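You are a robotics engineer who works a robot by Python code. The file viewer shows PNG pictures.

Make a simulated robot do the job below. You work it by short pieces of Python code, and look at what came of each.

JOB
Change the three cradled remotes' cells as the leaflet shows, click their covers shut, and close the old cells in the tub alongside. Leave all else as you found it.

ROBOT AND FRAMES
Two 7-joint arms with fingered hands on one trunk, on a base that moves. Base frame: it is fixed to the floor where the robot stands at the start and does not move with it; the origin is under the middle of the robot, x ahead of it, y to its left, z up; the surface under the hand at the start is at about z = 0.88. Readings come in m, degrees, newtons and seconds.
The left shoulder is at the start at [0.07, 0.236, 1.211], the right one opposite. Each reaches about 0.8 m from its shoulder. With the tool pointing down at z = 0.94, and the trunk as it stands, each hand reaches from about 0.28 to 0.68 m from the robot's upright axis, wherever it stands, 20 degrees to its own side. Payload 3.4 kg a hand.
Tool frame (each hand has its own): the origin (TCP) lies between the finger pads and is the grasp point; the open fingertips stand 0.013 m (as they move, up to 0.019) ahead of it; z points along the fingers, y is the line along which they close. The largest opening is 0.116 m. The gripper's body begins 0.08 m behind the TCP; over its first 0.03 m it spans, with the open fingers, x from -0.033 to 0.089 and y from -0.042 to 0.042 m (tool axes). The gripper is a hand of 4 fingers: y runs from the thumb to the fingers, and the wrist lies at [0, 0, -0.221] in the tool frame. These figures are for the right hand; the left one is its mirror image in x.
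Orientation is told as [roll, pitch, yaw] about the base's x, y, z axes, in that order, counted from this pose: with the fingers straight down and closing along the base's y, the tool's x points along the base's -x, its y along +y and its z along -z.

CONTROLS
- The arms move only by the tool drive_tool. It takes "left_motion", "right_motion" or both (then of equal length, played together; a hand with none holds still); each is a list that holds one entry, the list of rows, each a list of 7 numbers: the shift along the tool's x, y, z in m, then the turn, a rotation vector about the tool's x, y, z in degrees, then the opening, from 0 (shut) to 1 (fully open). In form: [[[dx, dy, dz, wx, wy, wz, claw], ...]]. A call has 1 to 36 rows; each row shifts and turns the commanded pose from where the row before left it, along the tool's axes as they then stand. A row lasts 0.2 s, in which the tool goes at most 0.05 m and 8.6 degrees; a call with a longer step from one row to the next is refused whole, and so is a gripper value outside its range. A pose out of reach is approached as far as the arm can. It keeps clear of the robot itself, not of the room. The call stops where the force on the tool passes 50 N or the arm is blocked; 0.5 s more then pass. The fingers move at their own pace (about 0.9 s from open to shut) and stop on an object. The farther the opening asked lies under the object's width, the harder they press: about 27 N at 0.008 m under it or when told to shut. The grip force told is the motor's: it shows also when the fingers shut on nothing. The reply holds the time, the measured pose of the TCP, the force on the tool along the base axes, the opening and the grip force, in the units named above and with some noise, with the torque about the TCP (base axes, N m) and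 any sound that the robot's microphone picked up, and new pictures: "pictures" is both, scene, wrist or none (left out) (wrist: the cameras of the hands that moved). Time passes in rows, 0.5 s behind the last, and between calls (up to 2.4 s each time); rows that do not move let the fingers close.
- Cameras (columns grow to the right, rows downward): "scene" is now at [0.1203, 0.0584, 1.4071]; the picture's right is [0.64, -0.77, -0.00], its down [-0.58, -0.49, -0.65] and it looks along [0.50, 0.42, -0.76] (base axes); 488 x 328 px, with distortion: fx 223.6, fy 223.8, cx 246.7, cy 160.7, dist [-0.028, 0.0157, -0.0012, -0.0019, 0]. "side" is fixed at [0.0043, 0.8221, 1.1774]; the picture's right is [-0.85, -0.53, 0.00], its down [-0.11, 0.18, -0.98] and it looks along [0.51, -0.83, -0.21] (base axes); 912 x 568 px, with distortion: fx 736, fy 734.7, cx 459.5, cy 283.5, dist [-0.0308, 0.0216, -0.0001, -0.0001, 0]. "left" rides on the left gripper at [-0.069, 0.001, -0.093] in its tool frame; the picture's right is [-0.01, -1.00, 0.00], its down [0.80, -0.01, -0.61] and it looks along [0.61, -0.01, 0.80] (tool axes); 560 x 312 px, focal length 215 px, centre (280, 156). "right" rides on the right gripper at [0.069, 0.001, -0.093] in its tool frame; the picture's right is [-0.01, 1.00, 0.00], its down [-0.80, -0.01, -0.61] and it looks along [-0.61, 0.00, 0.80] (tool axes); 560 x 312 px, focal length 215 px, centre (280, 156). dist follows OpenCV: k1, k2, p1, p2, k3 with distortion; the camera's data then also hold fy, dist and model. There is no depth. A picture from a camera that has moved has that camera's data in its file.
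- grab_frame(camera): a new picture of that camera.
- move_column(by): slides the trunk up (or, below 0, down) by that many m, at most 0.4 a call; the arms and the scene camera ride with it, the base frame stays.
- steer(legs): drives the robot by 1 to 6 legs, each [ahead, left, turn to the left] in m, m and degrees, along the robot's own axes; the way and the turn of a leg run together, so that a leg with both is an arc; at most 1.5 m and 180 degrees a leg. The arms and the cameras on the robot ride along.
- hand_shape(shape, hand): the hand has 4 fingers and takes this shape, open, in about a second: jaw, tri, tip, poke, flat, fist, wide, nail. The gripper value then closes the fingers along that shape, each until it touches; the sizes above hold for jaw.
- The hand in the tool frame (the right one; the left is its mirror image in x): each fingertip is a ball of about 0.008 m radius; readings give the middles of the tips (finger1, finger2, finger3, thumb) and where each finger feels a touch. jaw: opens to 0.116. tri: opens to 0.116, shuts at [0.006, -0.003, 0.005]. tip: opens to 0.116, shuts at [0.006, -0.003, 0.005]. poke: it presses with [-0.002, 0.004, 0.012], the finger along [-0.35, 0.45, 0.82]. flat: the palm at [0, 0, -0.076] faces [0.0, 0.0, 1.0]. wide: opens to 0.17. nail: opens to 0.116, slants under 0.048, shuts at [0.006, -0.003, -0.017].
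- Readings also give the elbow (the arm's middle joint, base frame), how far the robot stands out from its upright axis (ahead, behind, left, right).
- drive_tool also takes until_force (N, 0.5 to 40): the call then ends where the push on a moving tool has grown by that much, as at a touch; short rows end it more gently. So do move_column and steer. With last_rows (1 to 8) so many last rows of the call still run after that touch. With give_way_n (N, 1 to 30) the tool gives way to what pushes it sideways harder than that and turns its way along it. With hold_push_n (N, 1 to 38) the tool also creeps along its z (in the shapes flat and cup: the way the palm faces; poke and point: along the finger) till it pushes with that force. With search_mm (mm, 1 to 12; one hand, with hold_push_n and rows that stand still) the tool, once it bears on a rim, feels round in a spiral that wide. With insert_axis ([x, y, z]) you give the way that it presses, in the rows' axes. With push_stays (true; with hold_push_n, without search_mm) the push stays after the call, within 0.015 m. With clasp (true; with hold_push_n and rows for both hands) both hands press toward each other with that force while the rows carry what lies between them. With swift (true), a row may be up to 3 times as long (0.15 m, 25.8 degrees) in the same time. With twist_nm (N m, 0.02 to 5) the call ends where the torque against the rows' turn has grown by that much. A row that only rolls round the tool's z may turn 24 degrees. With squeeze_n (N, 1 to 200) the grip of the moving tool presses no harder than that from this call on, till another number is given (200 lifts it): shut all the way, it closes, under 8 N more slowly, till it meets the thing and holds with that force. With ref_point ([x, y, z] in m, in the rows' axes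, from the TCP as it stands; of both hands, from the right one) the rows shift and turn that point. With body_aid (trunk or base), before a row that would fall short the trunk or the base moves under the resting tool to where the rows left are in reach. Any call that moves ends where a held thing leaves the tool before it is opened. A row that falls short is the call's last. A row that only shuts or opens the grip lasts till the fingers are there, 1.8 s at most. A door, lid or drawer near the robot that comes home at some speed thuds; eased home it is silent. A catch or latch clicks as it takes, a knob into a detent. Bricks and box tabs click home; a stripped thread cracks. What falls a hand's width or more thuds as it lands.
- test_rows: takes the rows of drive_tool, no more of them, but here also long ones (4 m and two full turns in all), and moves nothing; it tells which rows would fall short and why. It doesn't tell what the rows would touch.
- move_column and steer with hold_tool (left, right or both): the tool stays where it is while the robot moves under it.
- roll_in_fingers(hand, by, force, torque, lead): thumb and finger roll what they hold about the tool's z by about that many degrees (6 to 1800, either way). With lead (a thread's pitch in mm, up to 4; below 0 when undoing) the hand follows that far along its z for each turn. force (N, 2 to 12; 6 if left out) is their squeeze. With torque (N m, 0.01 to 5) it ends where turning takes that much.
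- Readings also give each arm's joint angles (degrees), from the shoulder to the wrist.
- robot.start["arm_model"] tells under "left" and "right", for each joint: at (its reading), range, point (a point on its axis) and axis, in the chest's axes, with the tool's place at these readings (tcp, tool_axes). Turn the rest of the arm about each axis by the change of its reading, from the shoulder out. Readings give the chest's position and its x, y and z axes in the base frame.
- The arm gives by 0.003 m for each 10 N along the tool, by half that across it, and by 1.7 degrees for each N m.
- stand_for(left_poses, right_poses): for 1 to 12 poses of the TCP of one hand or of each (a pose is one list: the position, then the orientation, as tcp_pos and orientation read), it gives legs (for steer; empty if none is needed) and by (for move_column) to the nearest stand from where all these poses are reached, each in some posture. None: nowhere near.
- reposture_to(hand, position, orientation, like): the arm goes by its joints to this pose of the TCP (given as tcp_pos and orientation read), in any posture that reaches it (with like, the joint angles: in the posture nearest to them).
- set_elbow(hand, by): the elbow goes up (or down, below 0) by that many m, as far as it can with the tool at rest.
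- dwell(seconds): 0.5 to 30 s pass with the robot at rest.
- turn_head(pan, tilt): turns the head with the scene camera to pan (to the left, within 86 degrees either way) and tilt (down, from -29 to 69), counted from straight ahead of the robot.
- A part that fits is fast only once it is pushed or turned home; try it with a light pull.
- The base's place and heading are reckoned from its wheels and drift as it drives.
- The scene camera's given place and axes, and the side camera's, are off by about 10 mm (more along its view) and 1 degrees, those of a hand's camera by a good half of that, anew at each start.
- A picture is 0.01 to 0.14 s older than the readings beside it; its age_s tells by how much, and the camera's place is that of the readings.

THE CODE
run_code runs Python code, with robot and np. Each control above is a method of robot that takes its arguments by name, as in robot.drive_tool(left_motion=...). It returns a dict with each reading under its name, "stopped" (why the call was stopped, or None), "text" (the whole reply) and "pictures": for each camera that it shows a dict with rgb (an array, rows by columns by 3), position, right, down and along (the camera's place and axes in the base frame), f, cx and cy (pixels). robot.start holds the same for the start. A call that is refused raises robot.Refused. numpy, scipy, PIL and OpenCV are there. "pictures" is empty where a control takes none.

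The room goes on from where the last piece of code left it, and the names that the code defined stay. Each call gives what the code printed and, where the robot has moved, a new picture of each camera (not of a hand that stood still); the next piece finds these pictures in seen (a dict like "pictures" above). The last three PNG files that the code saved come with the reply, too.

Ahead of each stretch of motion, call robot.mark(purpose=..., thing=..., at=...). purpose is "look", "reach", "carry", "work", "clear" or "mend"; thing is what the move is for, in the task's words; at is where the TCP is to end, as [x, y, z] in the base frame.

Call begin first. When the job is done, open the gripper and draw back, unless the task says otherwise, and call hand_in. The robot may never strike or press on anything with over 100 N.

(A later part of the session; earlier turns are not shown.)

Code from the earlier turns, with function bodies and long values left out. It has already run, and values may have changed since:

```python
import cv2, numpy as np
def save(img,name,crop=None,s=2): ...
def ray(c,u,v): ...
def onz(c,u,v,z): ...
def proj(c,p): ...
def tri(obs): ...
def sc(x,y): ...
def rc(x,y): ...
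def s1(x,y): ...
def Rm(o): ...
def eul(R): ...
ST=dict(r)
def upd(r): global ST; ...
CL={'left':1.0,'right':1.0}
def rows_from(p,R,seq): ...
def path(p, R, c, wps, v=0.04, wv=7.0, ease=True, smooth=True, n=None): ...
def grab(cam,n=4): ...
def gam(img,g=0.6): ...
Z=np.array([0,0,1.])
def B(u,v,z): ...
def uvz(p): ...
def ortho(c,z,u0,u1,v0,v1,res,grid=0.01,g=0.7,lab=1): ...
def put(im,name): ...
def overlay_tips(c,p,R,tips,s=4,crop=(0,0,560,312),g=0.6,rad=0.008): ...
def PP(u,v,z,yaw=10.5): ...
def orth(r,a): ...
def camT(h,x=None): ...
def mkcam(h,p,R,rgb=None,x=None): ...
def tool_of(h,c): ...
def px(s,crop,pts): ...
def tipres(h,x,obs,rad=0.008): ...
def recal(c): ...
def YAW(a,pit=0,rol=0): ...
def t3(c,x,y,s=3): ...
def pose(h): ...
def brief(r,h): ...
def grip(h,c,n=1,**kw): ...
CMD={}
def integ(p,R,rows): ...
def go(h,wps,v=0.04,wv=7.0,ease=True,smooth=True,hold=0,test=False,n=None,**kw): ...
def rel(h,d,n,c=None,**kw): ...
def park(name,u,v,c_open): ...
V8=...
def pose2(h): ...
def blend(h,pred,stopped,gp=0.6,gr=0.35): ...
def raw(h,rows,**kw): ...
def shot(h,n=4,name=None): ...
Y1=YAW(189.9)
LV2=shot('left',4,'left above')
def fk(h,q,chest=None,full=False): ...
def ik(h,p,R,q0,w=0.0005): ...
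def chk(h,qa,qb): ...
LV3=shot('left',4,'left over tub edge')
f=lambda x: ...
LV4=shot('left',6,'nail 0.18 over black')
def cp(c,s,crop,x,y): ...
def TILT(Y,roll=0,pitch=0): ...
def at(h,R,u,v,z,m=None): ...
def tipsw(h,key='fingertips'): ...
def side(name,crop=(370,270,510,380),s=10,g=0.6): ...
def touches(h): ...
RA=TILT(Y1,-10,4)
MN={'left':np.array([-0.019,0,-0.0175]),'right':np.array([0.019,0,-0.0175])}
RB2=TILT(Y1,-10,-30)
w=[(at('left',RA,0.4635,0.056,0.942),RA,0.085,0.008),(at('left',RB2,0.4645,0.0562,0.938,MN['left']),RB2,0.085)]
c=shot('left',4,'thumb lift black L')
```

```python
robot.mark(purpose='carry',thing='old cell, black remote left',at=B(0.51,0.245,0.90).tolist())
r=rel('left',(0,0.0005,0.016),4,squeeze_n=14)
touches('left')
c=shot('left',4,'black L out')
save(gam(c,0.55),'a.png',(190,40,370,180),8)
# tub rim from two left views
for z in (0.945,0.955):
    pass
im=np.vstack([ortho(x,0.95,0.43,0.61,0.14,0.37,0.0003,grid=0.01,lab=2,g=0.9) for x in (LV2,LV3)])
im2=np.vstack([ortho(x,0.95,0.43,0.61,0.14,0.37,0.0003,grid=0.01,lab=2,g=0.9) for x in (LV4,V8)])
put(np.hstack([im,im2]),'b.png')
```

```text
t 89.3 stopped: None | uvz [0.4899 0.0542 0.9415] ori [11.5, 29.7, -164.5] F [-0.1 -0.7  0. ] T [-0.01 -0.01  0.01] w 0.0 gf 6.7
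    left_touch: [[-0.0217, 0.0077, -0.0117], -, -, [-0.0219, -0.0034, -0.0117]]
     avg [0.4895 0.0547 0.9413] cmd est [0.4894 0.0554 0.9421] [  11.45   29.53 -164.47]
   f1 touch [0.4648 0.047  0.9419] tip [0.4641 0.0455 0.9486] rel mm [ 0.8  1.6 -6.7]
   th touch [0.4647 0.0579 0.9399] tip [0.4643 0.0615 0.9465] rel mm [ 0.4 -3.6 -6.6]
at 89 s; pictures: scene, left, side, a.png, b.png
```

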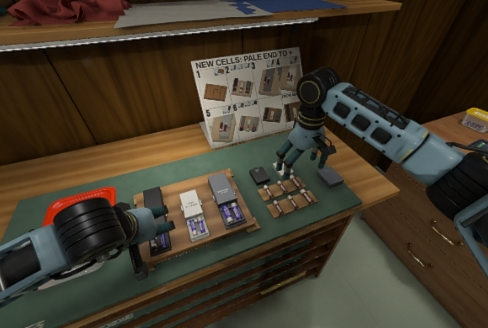

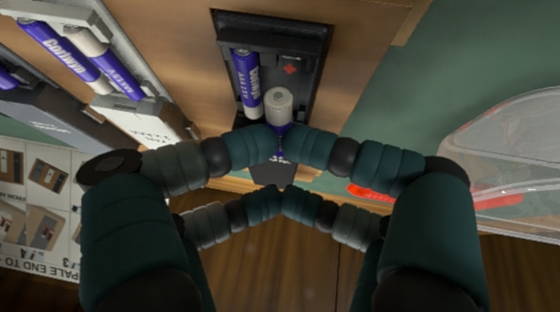

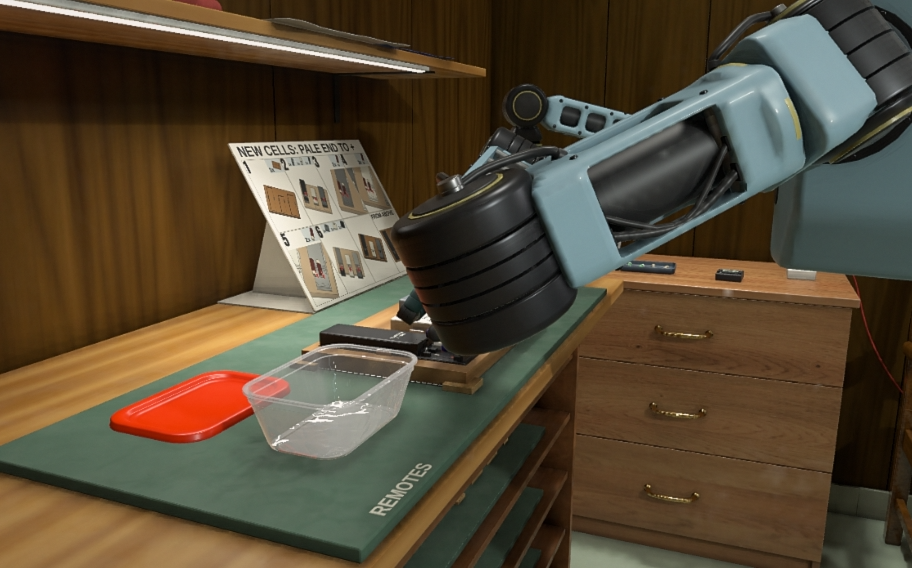

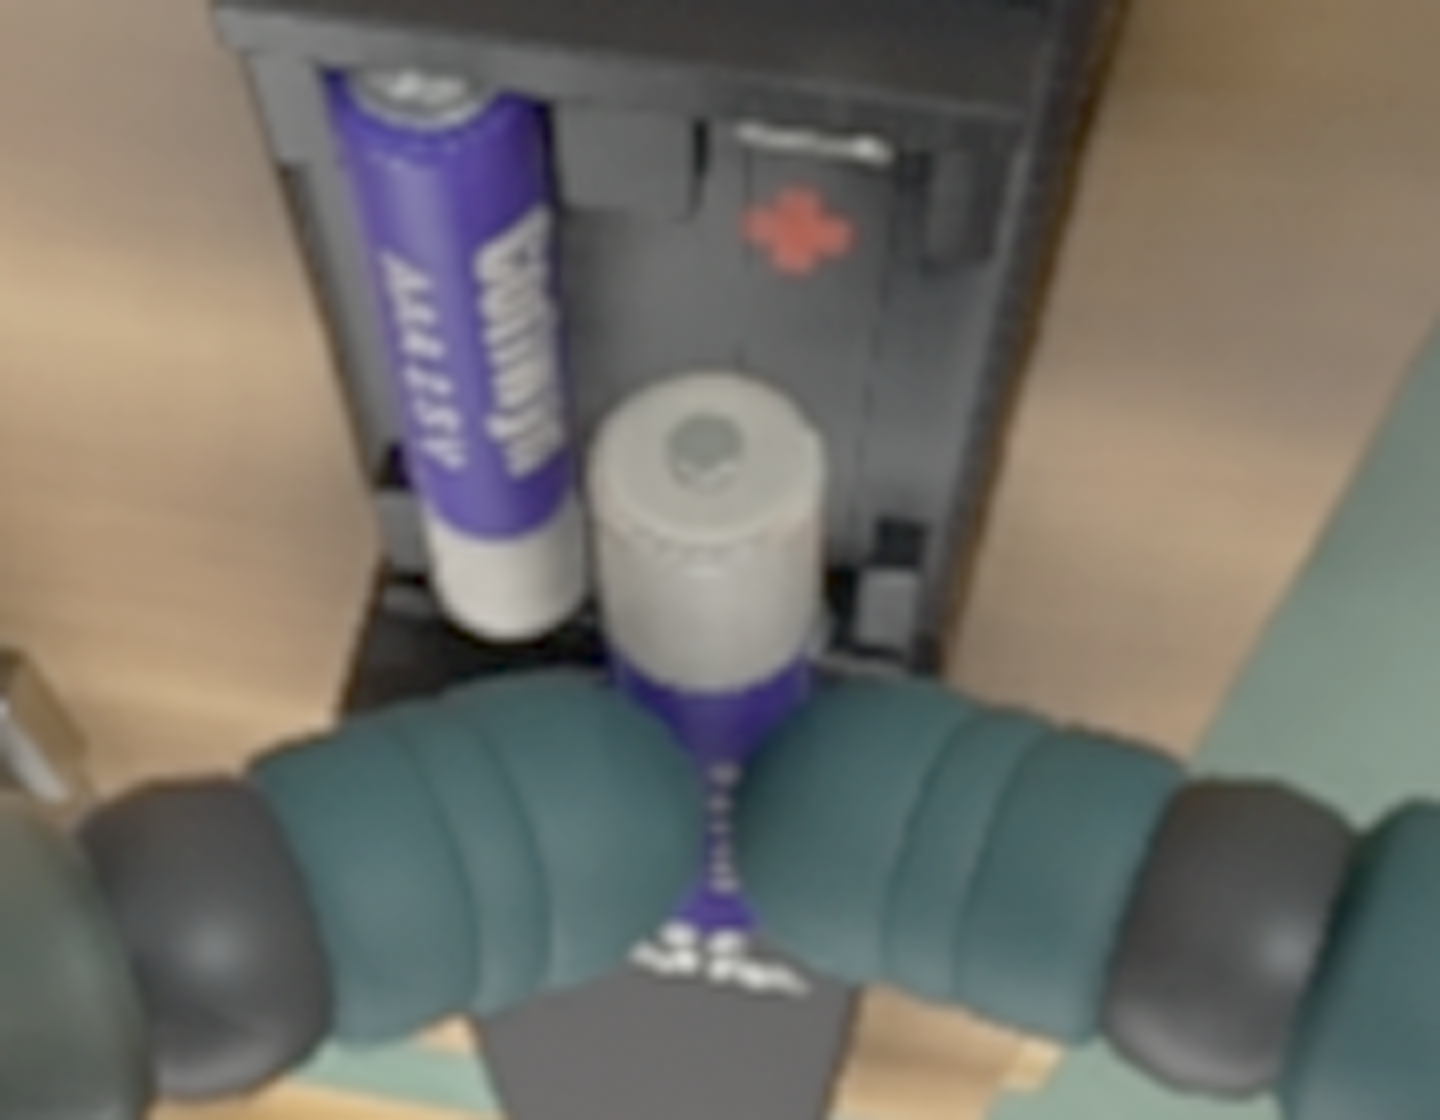

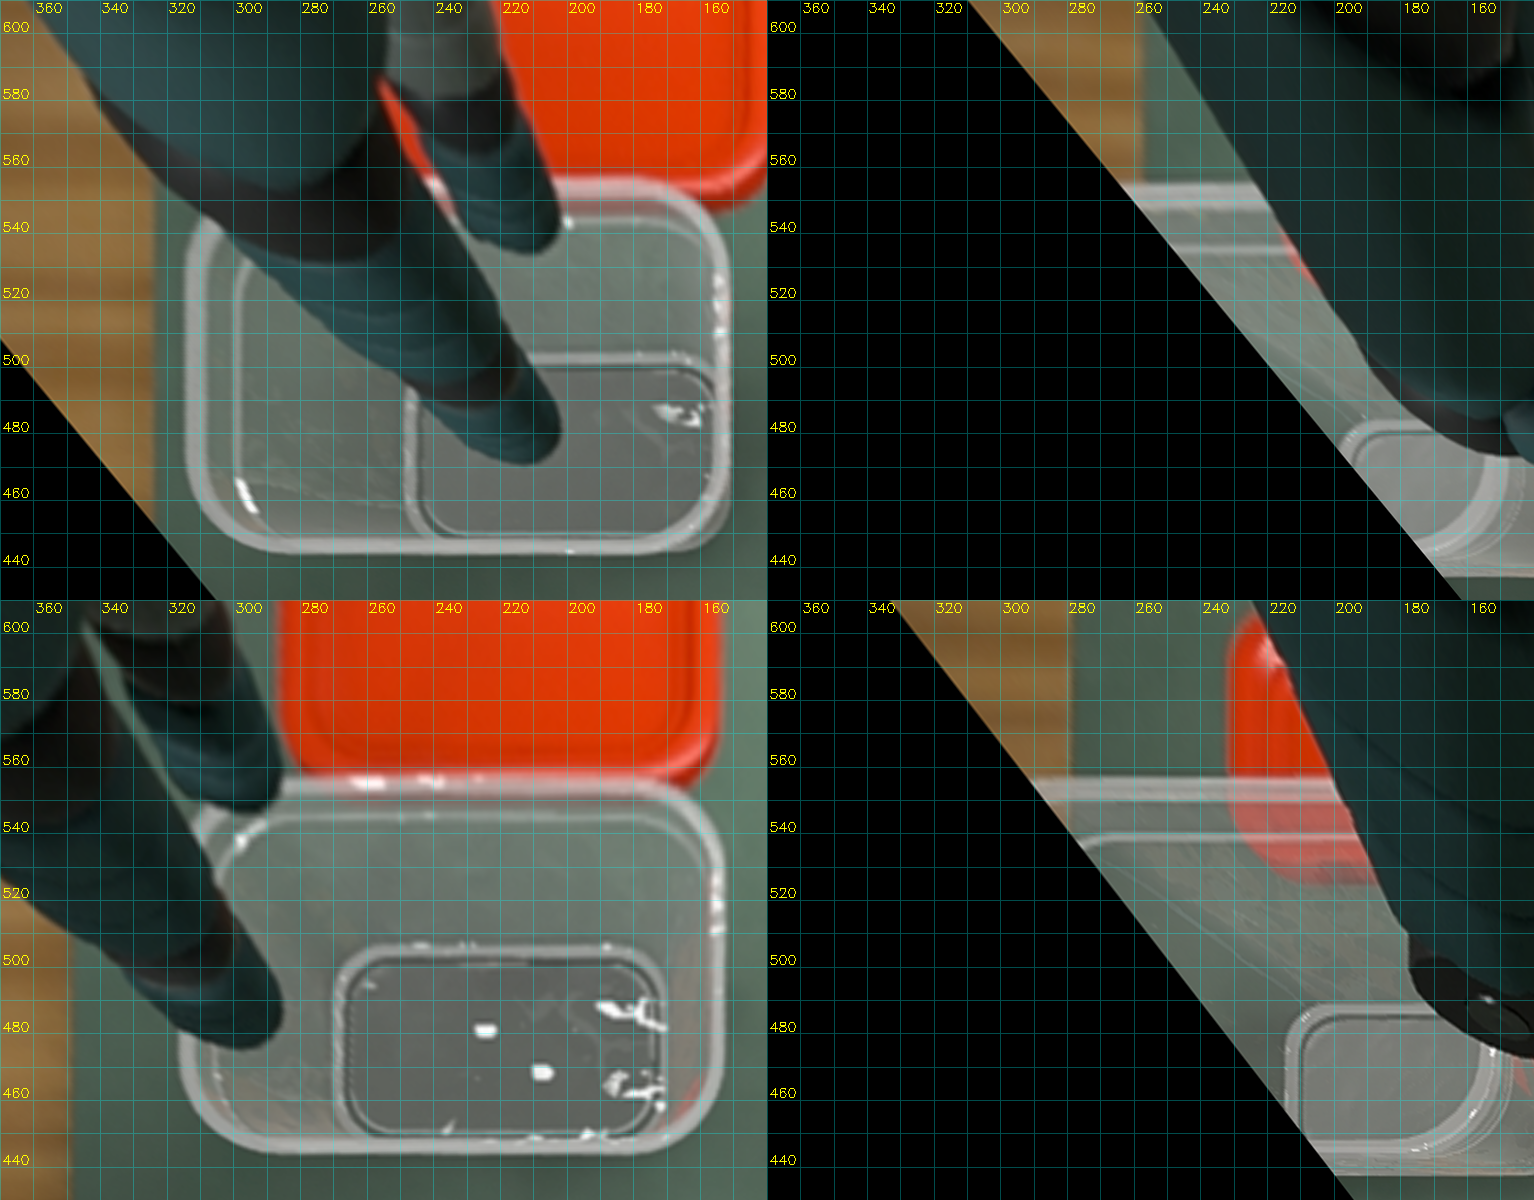

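```python
RT=TILT(Y1,0,-8); mL=MN['left']
def to_tub(name,v0,Rg,zt=0.922,dv=0.0):
    robot.mark(purpose='carry',thing=name,at=at('left',RT,0.490,0.234+dv,zt,mL).tolist())
    Rh=TILT(Y1,0,-20)
    w=[(at('left',Rg,0.4645,v0+0.008,0.972,mL),Rg,0,0.025),(at('left',Rh,0.475,max(v0+0.05,0.11),0.99,mL),Rh,0),(at('left',RT,0.489,0.226+dv,0.985,mL),RT,0),(at('left',RT,0.490,0.234+dv,0.955,mL),RT,0,0.025),(at('left',RT,0.490,0.234+dv,zt,mL),RT,0,0.02)]
    r=go('left',w,v=0.04,wv=6)
    touches('left')
    return r
r=to_tub('old cell, black remote left',0.055,RB2)
c=shot('left',3,'in tub'); save(gam(c,0.8),'a.png',None,2)
s=side('b.png',(220,280,460,480),5,0.8)
```

```text
t 92.3 stopped: None | uvz [0.5101 0.2338 0.9078] ori [0.0, 8.0, -170.2] F [ 0.4 -0.2 -0.8] T [-0.01  0.   -0.04] w 0.0 gf 6.1
    left_touch: [[-0.0222, 0.0067, -0.0102], -, -, [-0.0218, -0.0036, -0.0103]]
     avg [0.5101 0.2344 0.9076] cmd est [0.5105 0.2343 0.9075] [  -0.02    7.96 -170.11]
   f1 touch [0.4867 0.2277 0.9146] tip [0.4887 0.224  0.9223] rel mm [-2.   3.7 -7.7]
   th touch [0.4871 0.238  0.9148] tip [0.4894 0.2406 0.9217] rel mm [-2.3 -2.6 -6.9]
at 92 s; pictures: scene, left, side, a.png, b.png
```

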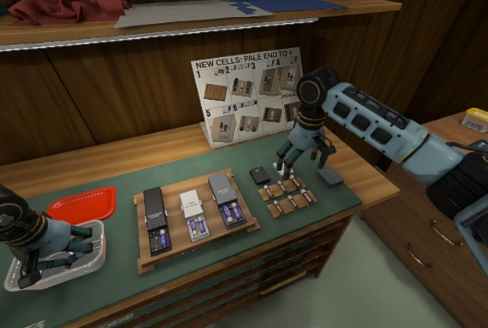

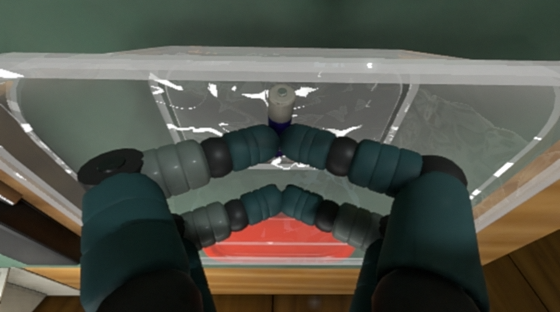

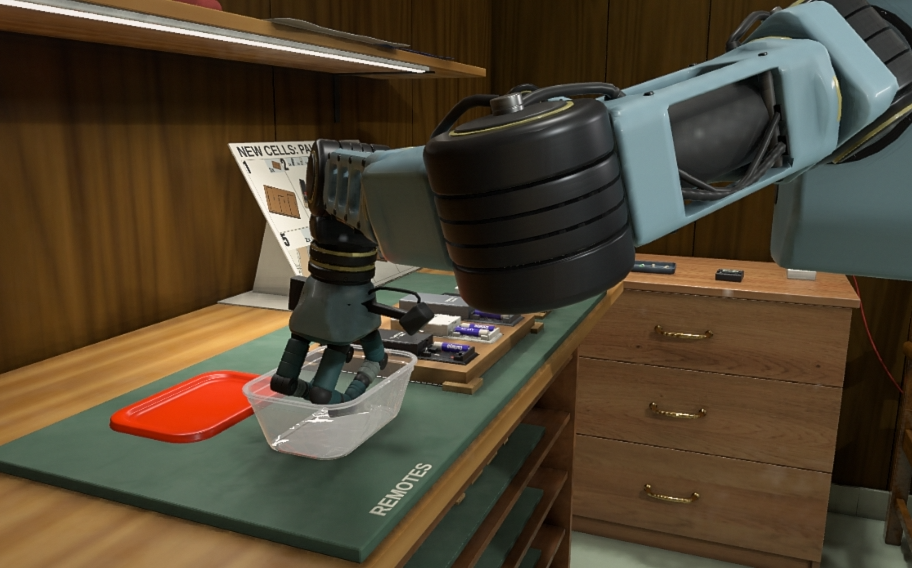

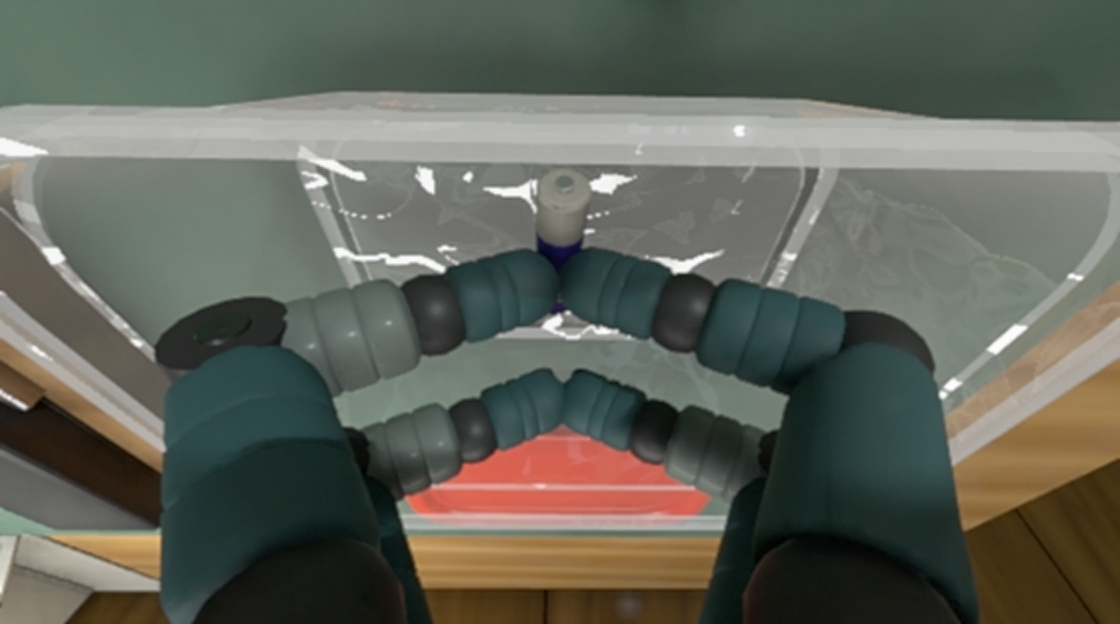

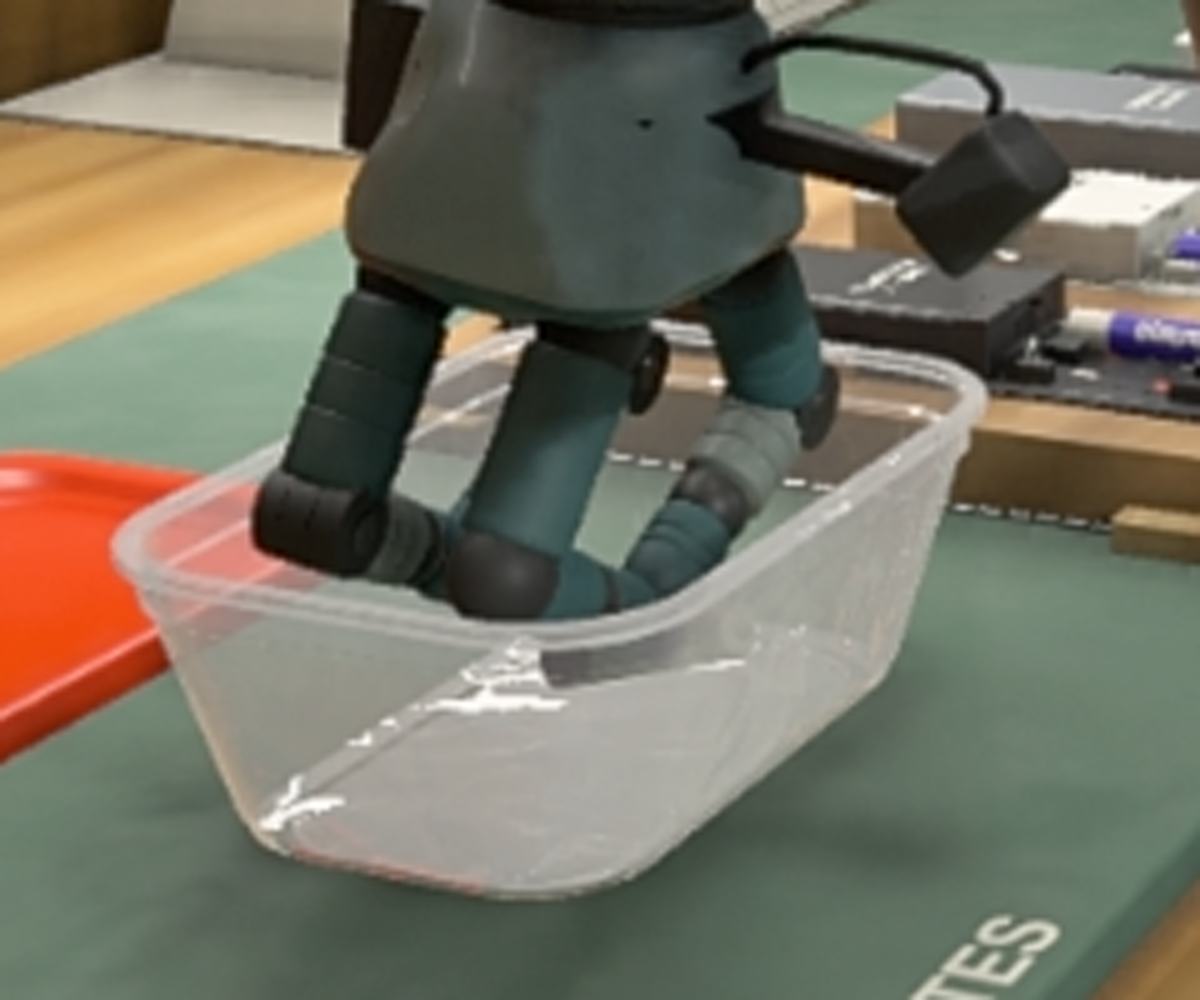

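```python
def from_tub(name,u,v,Rg,c,zpre=0.940,test=False):
    p=uvz(CMD['left'][0]+CMD['left'][1]@mL)
    Rh=TILT(Y1,0,-18)
    w=[(at('left',RT,p[0],p[1],0.96,mL),RT,c,0.025),(at('left',RT,0.488,p[1]-0.015,0.985,mL),RT,c),(at('left',Rh,0.472,max(v+0.04,0.10),0.985,mL),Rh,c),(at('left',Rg,u,v+0.003,0.962,mL),Rg,c,0.035),(at('left',Rg,u,v,zpre,mL),Rg,c,0.018)]
    if not test: robot.mark(purpose='reach',thing=name,at=at('left',Rg,u,v,0.924,mL).tolist())
    return go('left',w,v=0.04,wv=6,test=test)
def drop(name,c=0.11):
    robot.mark(purpose='clear',thing=name,at=(CMD['left'][0]+0.04*Z).tolist())
    return grip('left',c,n=2)
drop('old cell, black remote left')
RG0=TILT(Y1,0,-30)
for v,R_ in ((0.0356,RG0),(-0.034,RB2),(-0.0545,RG0),(-0.122,RB2),(-0.147,RG0)): from_tub('',0.4645,v,R_,0.11,zpre=0.924,test=True)
```

```text
t 93.5 stopped: None | uvz [0.5102 0.2338 0.908 ] ori [0.0, 8.0, -170.2] F [-0.1 -0.7  0.1] T [-0.02 -0.01  0.04] w 0.013 gf 0.0
     avg [0.5102 0.2344 0.9078] cmd est [0.5104 0.2343 0.9076] [  -0.02    7.96 -170.11]
11 rows every row is in reach
left fingertips at the last pose, as now bent (base frame): [[0.455, 0.1, 0.925], [0.488, 0.107, 0.944], [0.483, 0.134, 0.944], [0.45, 0.128, 0.925]]
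13 rows every row is in reach
left fingertips at the last pose, as now bent (base frame): [[0.467, 0.031, 0.927], [0.499, 0.041, 0.946], [0.494, 0.069, 0.941], [0.462, 0.06, 0.923]]
13 rows every row is in reach
left fingertips at the last pose, as now bent (base frame): [[0.471, 0.011, 0.925], [0.503, 0.018, 0.944], [0.498, 0.046, 0.944], [0.465, 0.04, 0.926]]
15 rows every row is in reach
left fingertips at the last pose, as now bent (base frame): [[0.483, -0.055, 0.928], [0.514, -0.045, 0.946], [0.51, -0.018, 0.941], [0.477, -0.027, 0.923]]
16 rows every row is in reach
left fingertips at the last pose, as now bent (base frame): [[0.487, -0.08, 0.925], [0.519, -0.073, 0.944], [0.515, -0.046, 0.944], [0.482, -0.052, 0.926]]
at 94 s; pictures: scene, left, side
```

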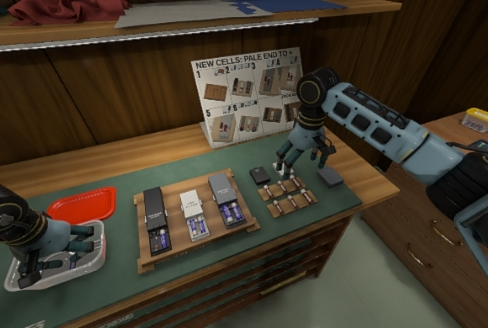

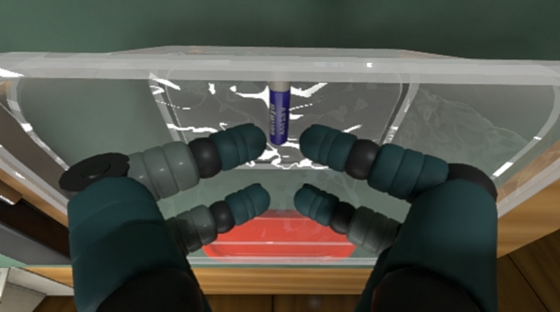

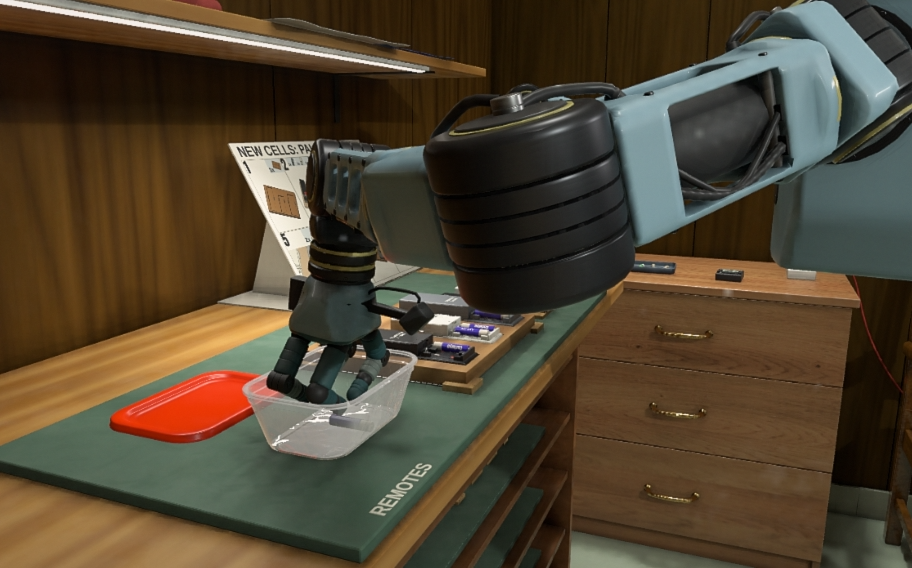

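```python
r=from_tub('old cell, black remote right',0.4645,0.0356,RG0,0.11)
print(tipsw('left'),ST['left_joint angles'])
c=shot('left',4,'over black R')
put(ortho(c,0.921,0.425,0.515,-0.01,0.09,0.0001,grid=0.005,lab=2,g=0.55),'b.png')
```

```text
t 96.2 stopped: None | uvz [0.4897 0.0369 0.9358] ori [-0.1, 30.0, -170.1] F [ 0.4  1.  -0.5] T [-0.01  0.    0.  ] w 0.0131 gf 0.1
     avg [0.4897 0.0372 0.936 ] cmd est [0.4897 0.0367 0.9355] [  -0.03   29.98 -170.11]
[[0.4646 0.0229 0.9409]
 [0.4981 0.0238 0.9598]
 [0.4977 0.0512 0.9603]
 [0.4637 0.0507 0.9414]] [56.4, 38.9, -71.1, 121.4, -144.1, 96.6, 171.5]
at 96 s; pictures: scene, left, side, b.png
```

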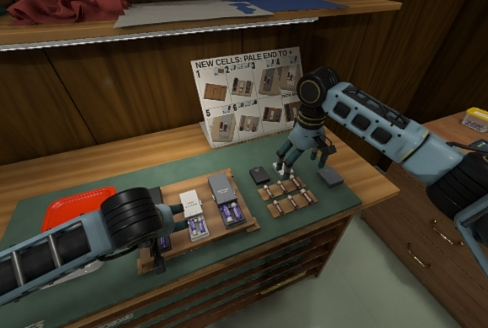

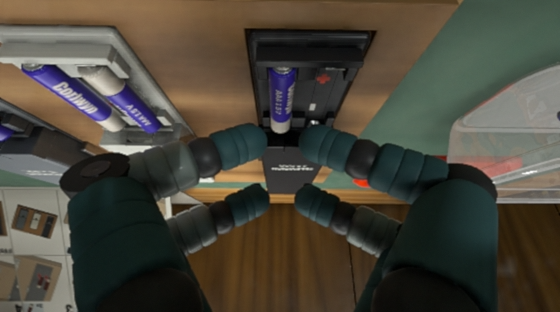

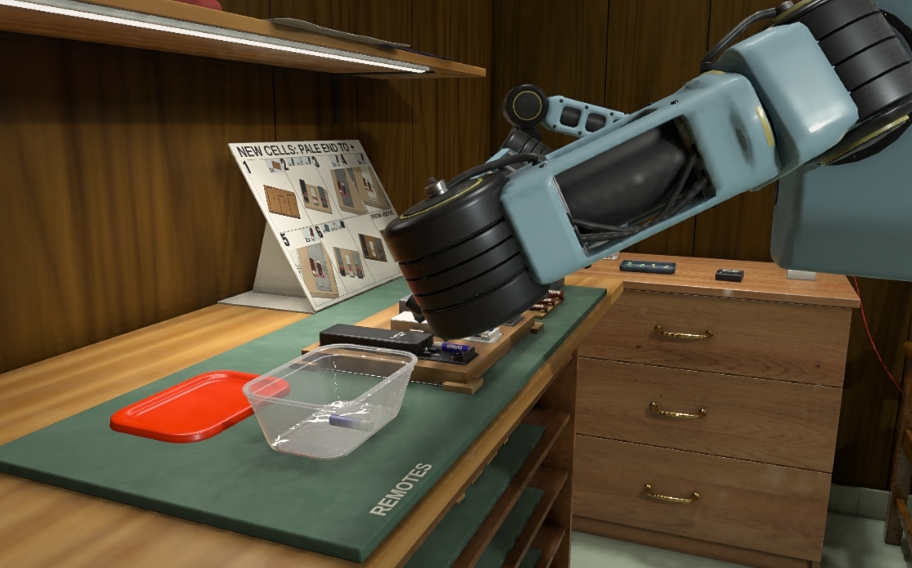

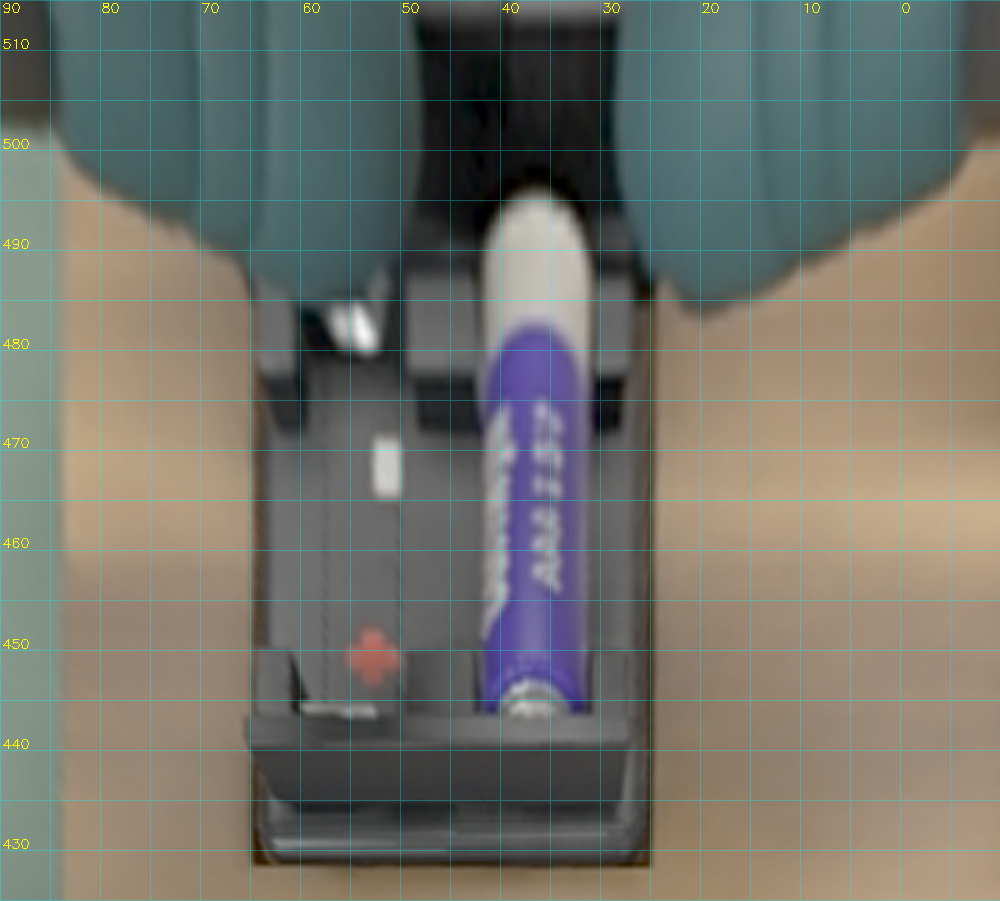

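```python
def midL(): 
    p,R=CMD['left']; return uvz(p+R@mL)
def step_up(h,dz,n=2,still=2,**kw):
    p,R=CMD[h]; s=R.T@B(0,0,dz)
    return raw(h,[[*s/n,0,0,0,CL[h]]]*n+[[0,0,0,0,0,0,CL[h]]]*still,**kw)
def pull(name,first,zmax):
    robot.mark(purpose='work',thing=name,at=(CMD['left'][0]+0.025*Z).tolist())
    r=grip('left',0.0,n=2,squeeze_n=22); touches('left')
    dz=first
    for i in range(8):
        r=step_up('left',dz,still=3); touches('left')
        if 'pop' in r['text']: return True
        t=tipsw('left'); zt=(t[0,2]+t[3,2])/2
        if r['stopped'] or zt>zmax: print('slipped?',zt); return False
        dz=0.004 if r['left_grasp_force']>17 else 0.0015
    return False
r=go('left',[(at('left',RG0,0.4645,0.0364,0.9248,mL),RG0,0.11)],n=4)
print(tipsw('left'))
ok=pull('old cell, black remote right',0.0035,0.9315)
if ok:
    r=rel('left',(0,0,0.012),3,squeeze_n=14); touches('left')
c=shot('left',3,'black R out'); save(gam(c,0.55),'a.png',(190,20,370,160),8)
```

```text
t 98.0 stopped: None | uvz [0.4894 0.0341 0.919 ] ori [0.1, 29.9, -170.0] F [ 0.1 -0.5  2.5] T [-0.05  0.05  0.02] w 0.0131 gf 0.0
    left_touch: [[-0.0232, 0.0118, -0.0083], -, -, [-0.0236, -0.0116, -0.0089]]
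     avg [0.489  0.0343 0.919 ] cmd est [0.4897 0.0364 0.9191] [   0.    30.  -170.1]
[[0.4631 0.0195 0.9254]
 [0.4974 0.021  0.9429]
 [0.497  0.0484 0.9433]
 [0.463  0.0478 0.9245]]
t 99.0 stopped: None | uvz [0.4909 0.0361 0.9191] ori [0.0, 29.9, -170.0] F [ 1.3 -0.4  1.6] T [0.   0.   0.02] w 0.002 gf 19.7
    left_touch: [[-0.0193, 0.0049, -0.0148], -, -, [-0.0188, -0.004, -0.0153]]
     avg [0.4906 0.0363 0.9188] cmd est [0.4899 0.0364 0.9191] [  -0.01   29.98 -170.09]
   f1 touch [0.4665 0.0313 0.922 ] tip [0.465  0.0265 0.9251] rel mm [ 1.5  4.8 -3. ]
   th touch [0.4667 0.0402 0.9227] tip [0.4647 0.045  0.9259] rel mm [ 1.9 -4.8 -3.2]
t 100.4 stopped: None | uvz [0.4915 0.0355 0.9227] ori [0.0, 29.9, -170.0] F [-2.1 -1.  -3.4] T [-0.01 -0.05  0.02] w 0.0005 gf 22.0
    left_touch: [[-0.0199, 0.0047, -0.0113], -, -, [-0.0194, -0.0049, -0.0112]]
     avg [0.4906 0.0356 0.9217] cmd est [0.4899 0.0364 0.9226] [  -0.01   29.98 -170.09]
   f1 touch [0.4677 0.0309 0.9216] tip [0.4654 0.0266 0.9284] rel mm [ 2.3  4.3 -6.8]
   th touch [0.4682 0.0405 0.9218] tip [0.465  0.0434 0.9277] rel mm [ 3.2 -2.9 -5.9]
t 101.8 stopped: None | uvz [0.4902 0.0354 0.9261] ori [-0.1, 29.8, -170.0] F [-1.   0.1  0.9] T [-0.01  0.02  0.02] w 0.0 gf 10.0
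    left_touch: [[-0.021, 0.0036, -0.011], -, -, [-0.0203, -0.0047, -0.012]]
    heard: pop
     avg [0.4897 0.036  0.9266] cmd est [0.4899 0.0362 0.9266] [  -0.02   29.92 -170.07]
   f1 touch [0.4661 0.0324 0.9257] tip [0.4642 0.0281 0.9327] rel mm [ 1.8  4.3 -7. ]
   th touch [0.4662 0.0407 0.9269] tip [0.4642 0.0438 0.9326] rel mm [ 2.  -3.1 -5.7]
t 102.8 stopped: None | uvz [0.491  0.0336 0.9381] ori [-0.1, 29.8, -170.0] F [0.3 0.2 1.3] T [-0.04  0.05  0.  ] w 0.0 gf 6.1
    left_touch: [[-0.02, 0.0041, -0.0125], -, -, [-0.0202, -0.0044, -0.0121]]
     avg [0.4907 0.0345 0.9385] cmd est [0.4902 0.0355 0.9386] [  -0.05   29.87 -170.07]
   f1 touch [0.4671 0.0304 0.9394] tip [0.4652 0.0266 0.9447] rel mm [ 1.9  3.8 -5.2]
   th touch [0.4671 0.0389 0.939 ] tip [0.4651 0.0423 0.9445] rel mm [ 2.  -3.4 -5.5]
at 103 s; pictures: scene, left, side, a.png
```

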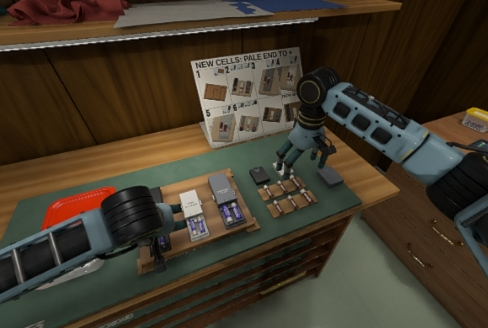

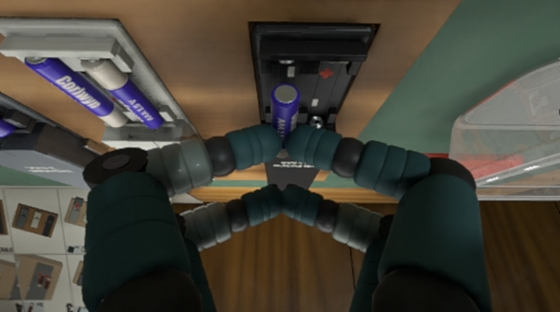

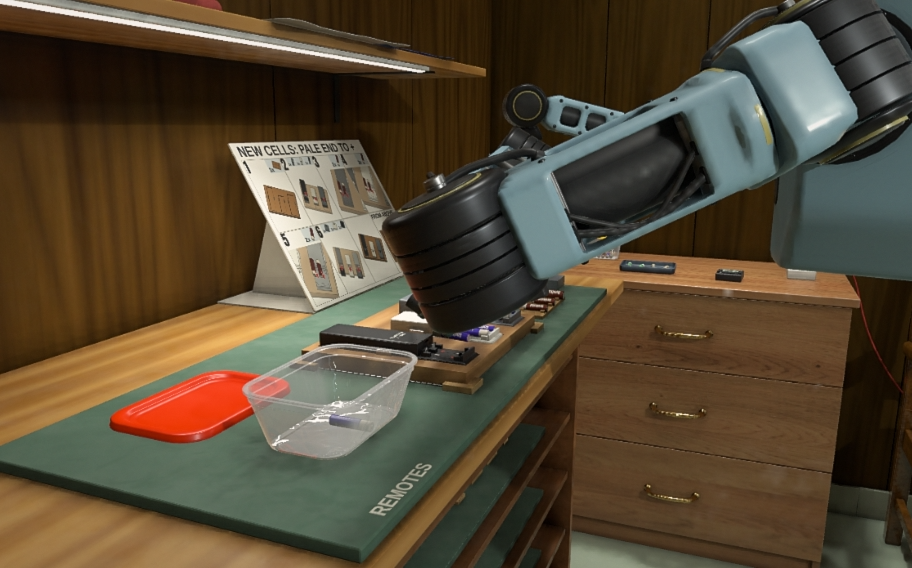

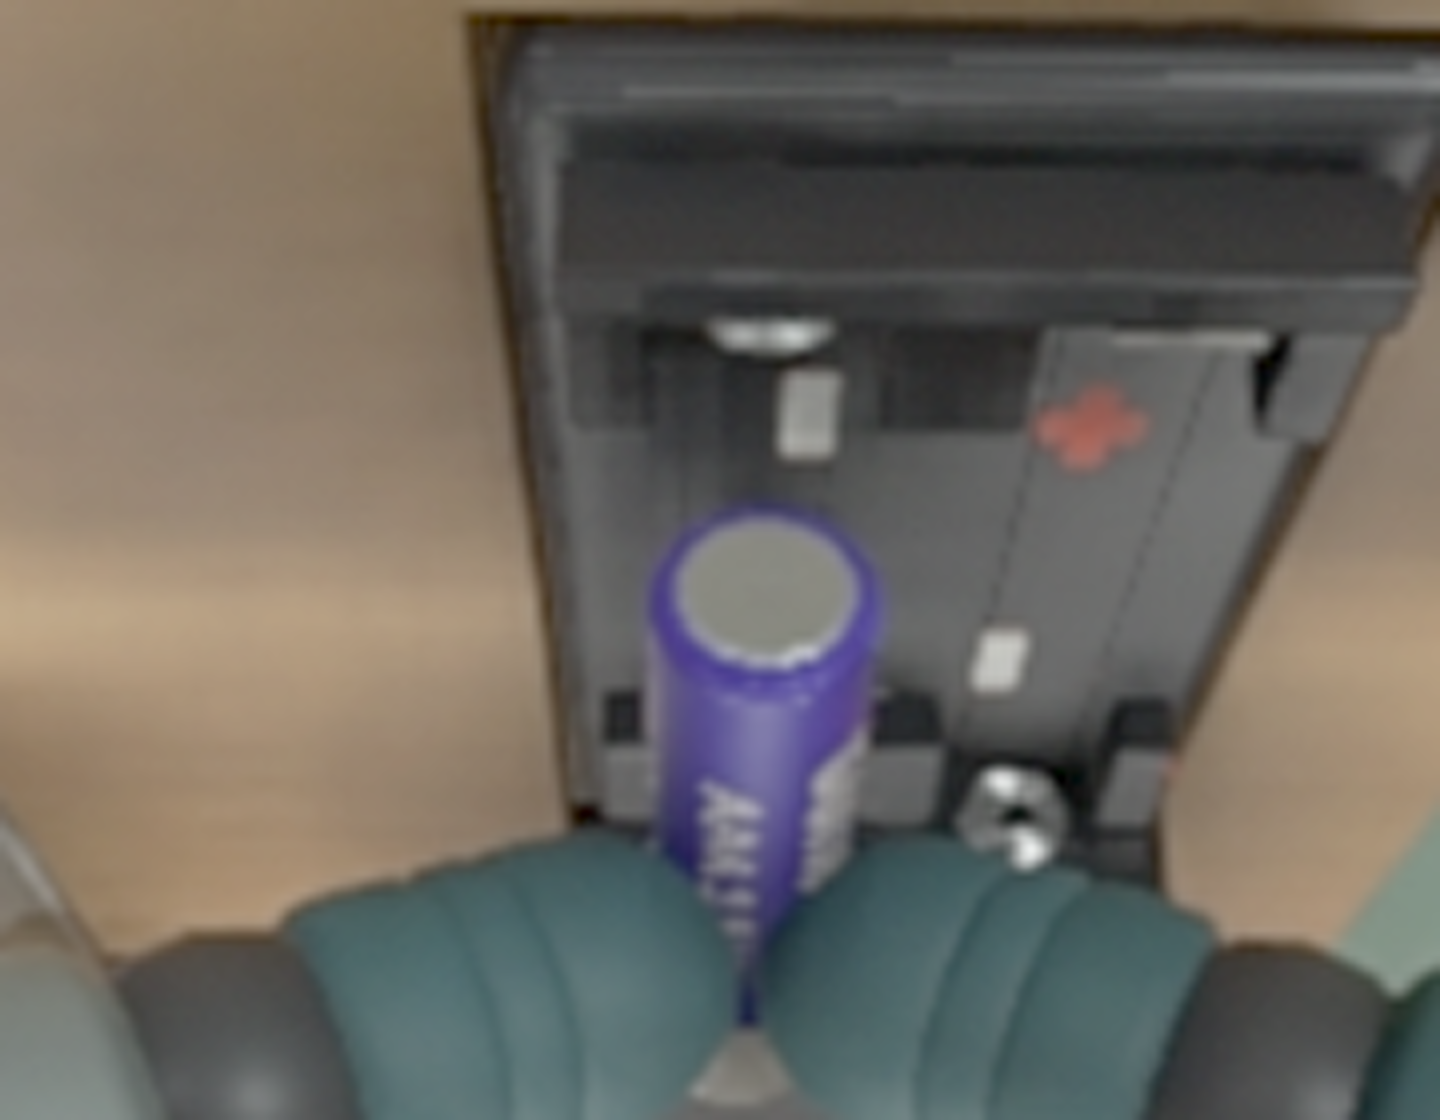

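```python
ct=mkcam('left',np.zeros(3),np.eye(3))
def onx(c,u,v,x):
    o,d=ray(c,u,v); return o+d*(x-o[0])/d[0]
for n,q in (('thumb PIP',(478,186)),('thumb DIP',(356,160)),('f1 PIP',(97,170)),('f1 DIP',(209,157))):
    t=onx(ct,*q,-0.019); print(n,t,'rel to pair middle, leaned:',uvz(RB2@(t-mL)), 'far twin',uvz(RB2@(t+[0.038,0,0]-mL)))
r=to_tub('old cell, black remote right',0.0356,RG0,zt=0.926,dv=-0.008)
if not r['stopped']:
    drop('old cell, black remote right')
    c=shot('left',3,'in tub'); save(gam(c,0.8),'a.png',None,2)
    r=from_tub('old cell, white remote left',0.4645,-0.0338,RB2,0.085)
    print(tipsw('left'),ST['left_joint angles'])
    c=shot('left',4,'over white L')
    put(ortho(c,0.921,0.425,0.515,-0.09,0.05,0.0001,grid=0.005,lab=2,g=0.8),'b.png')
```

```text
thumb PIP [-0.019  -0.0651 -0.0418] rel to pair middle, leaned: [-0.0122  0.0678  0.0094] far twin [0.0208 0.0711 0.0281]
thumb DIP [-0.019  -0.028  -0.0286] rel to pair middle, leaned: [-0.0056  0.0292  0.0046] far twin [0.0273 0.0325 0.0233]
f1 PIP [-0.019   0.0656 -0.0354] rel to pair middle, leaned: [-0.0089 -0.0619  0.0266] far twin [ 0.024  -0.0586  0.0453]
f1 DIP [-0.019   0.0281 -0.0275] rel to pair middle, leaned: [-0.005  -0.0262  0.0134] far twin [ 0.0279 -0.0229  0.0322]
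t 105.8 stopped: None | uvz [0.5113 0.2265 0.9084] ori [0.2, 8.2, -170.1] F [-0.4  0.4 -0.4] T [ 0.01  0.01 -0.02] w 0.0 gf 6.1
    left_touch: [[-0.0224, 0.0042, -0.0102], -, -, [-0.022, -0.0047, -0.0095]]
     avg [0.5108 0.2269 0.9087] cmd est [0.5109 0.2266 0.9095] [   0.06    8.05 -170.09]
   f1 touch [0.4871 0.2227 0.9156] tip [0.4893 0.219  0.9238] rel mm [-2.2  3.7 -8.2]
   th touch [0.4876 0.2316 0.915 ] tip [0.4892 0.2347 0.9237] rel mm [-1.6 -3.1 -8.7]
t 107.0 stopped: None | uvz [0.5122 0.2262 0.9092] ori [0.2, 8.2, -170.1] F [0.5 0.  0.1] T [ 0.01 -0.   -0.03] w 0.0131 gf 0.1
     avg [0.5111 0.2266 0.909 ] cmd est [0.511  0.2266 0.9094] [   0.07    8.06 -170.08]
t 110.6 stopped: None | uvz [ 0.4904 -0.0375  0.9368] ori [11.8, 29.5, -164.2] F [-0.4  0.2  0. ] T [0.01 0.02 0.04] w 0.0099 gf 0.1
     avg [ 0.49   -0.0363  0.9361] cmd est [ 0.4899 -0.0358  0.9356] [  11.6    29.47 -164.32]
[[ 0.4655 -0.0484  0.9432]
 [ 0.4977 -0.0439  0.9628]
 [ 0.4978 -0.019   0.9586]
 [ 0.4643 -0.0222  0.9392]] [50.0, 28.3, -65.3, 115.8, -150.1, 93.0, 172.8]
at 111 s; pictures: scene, left, side, a.png, b.png
```

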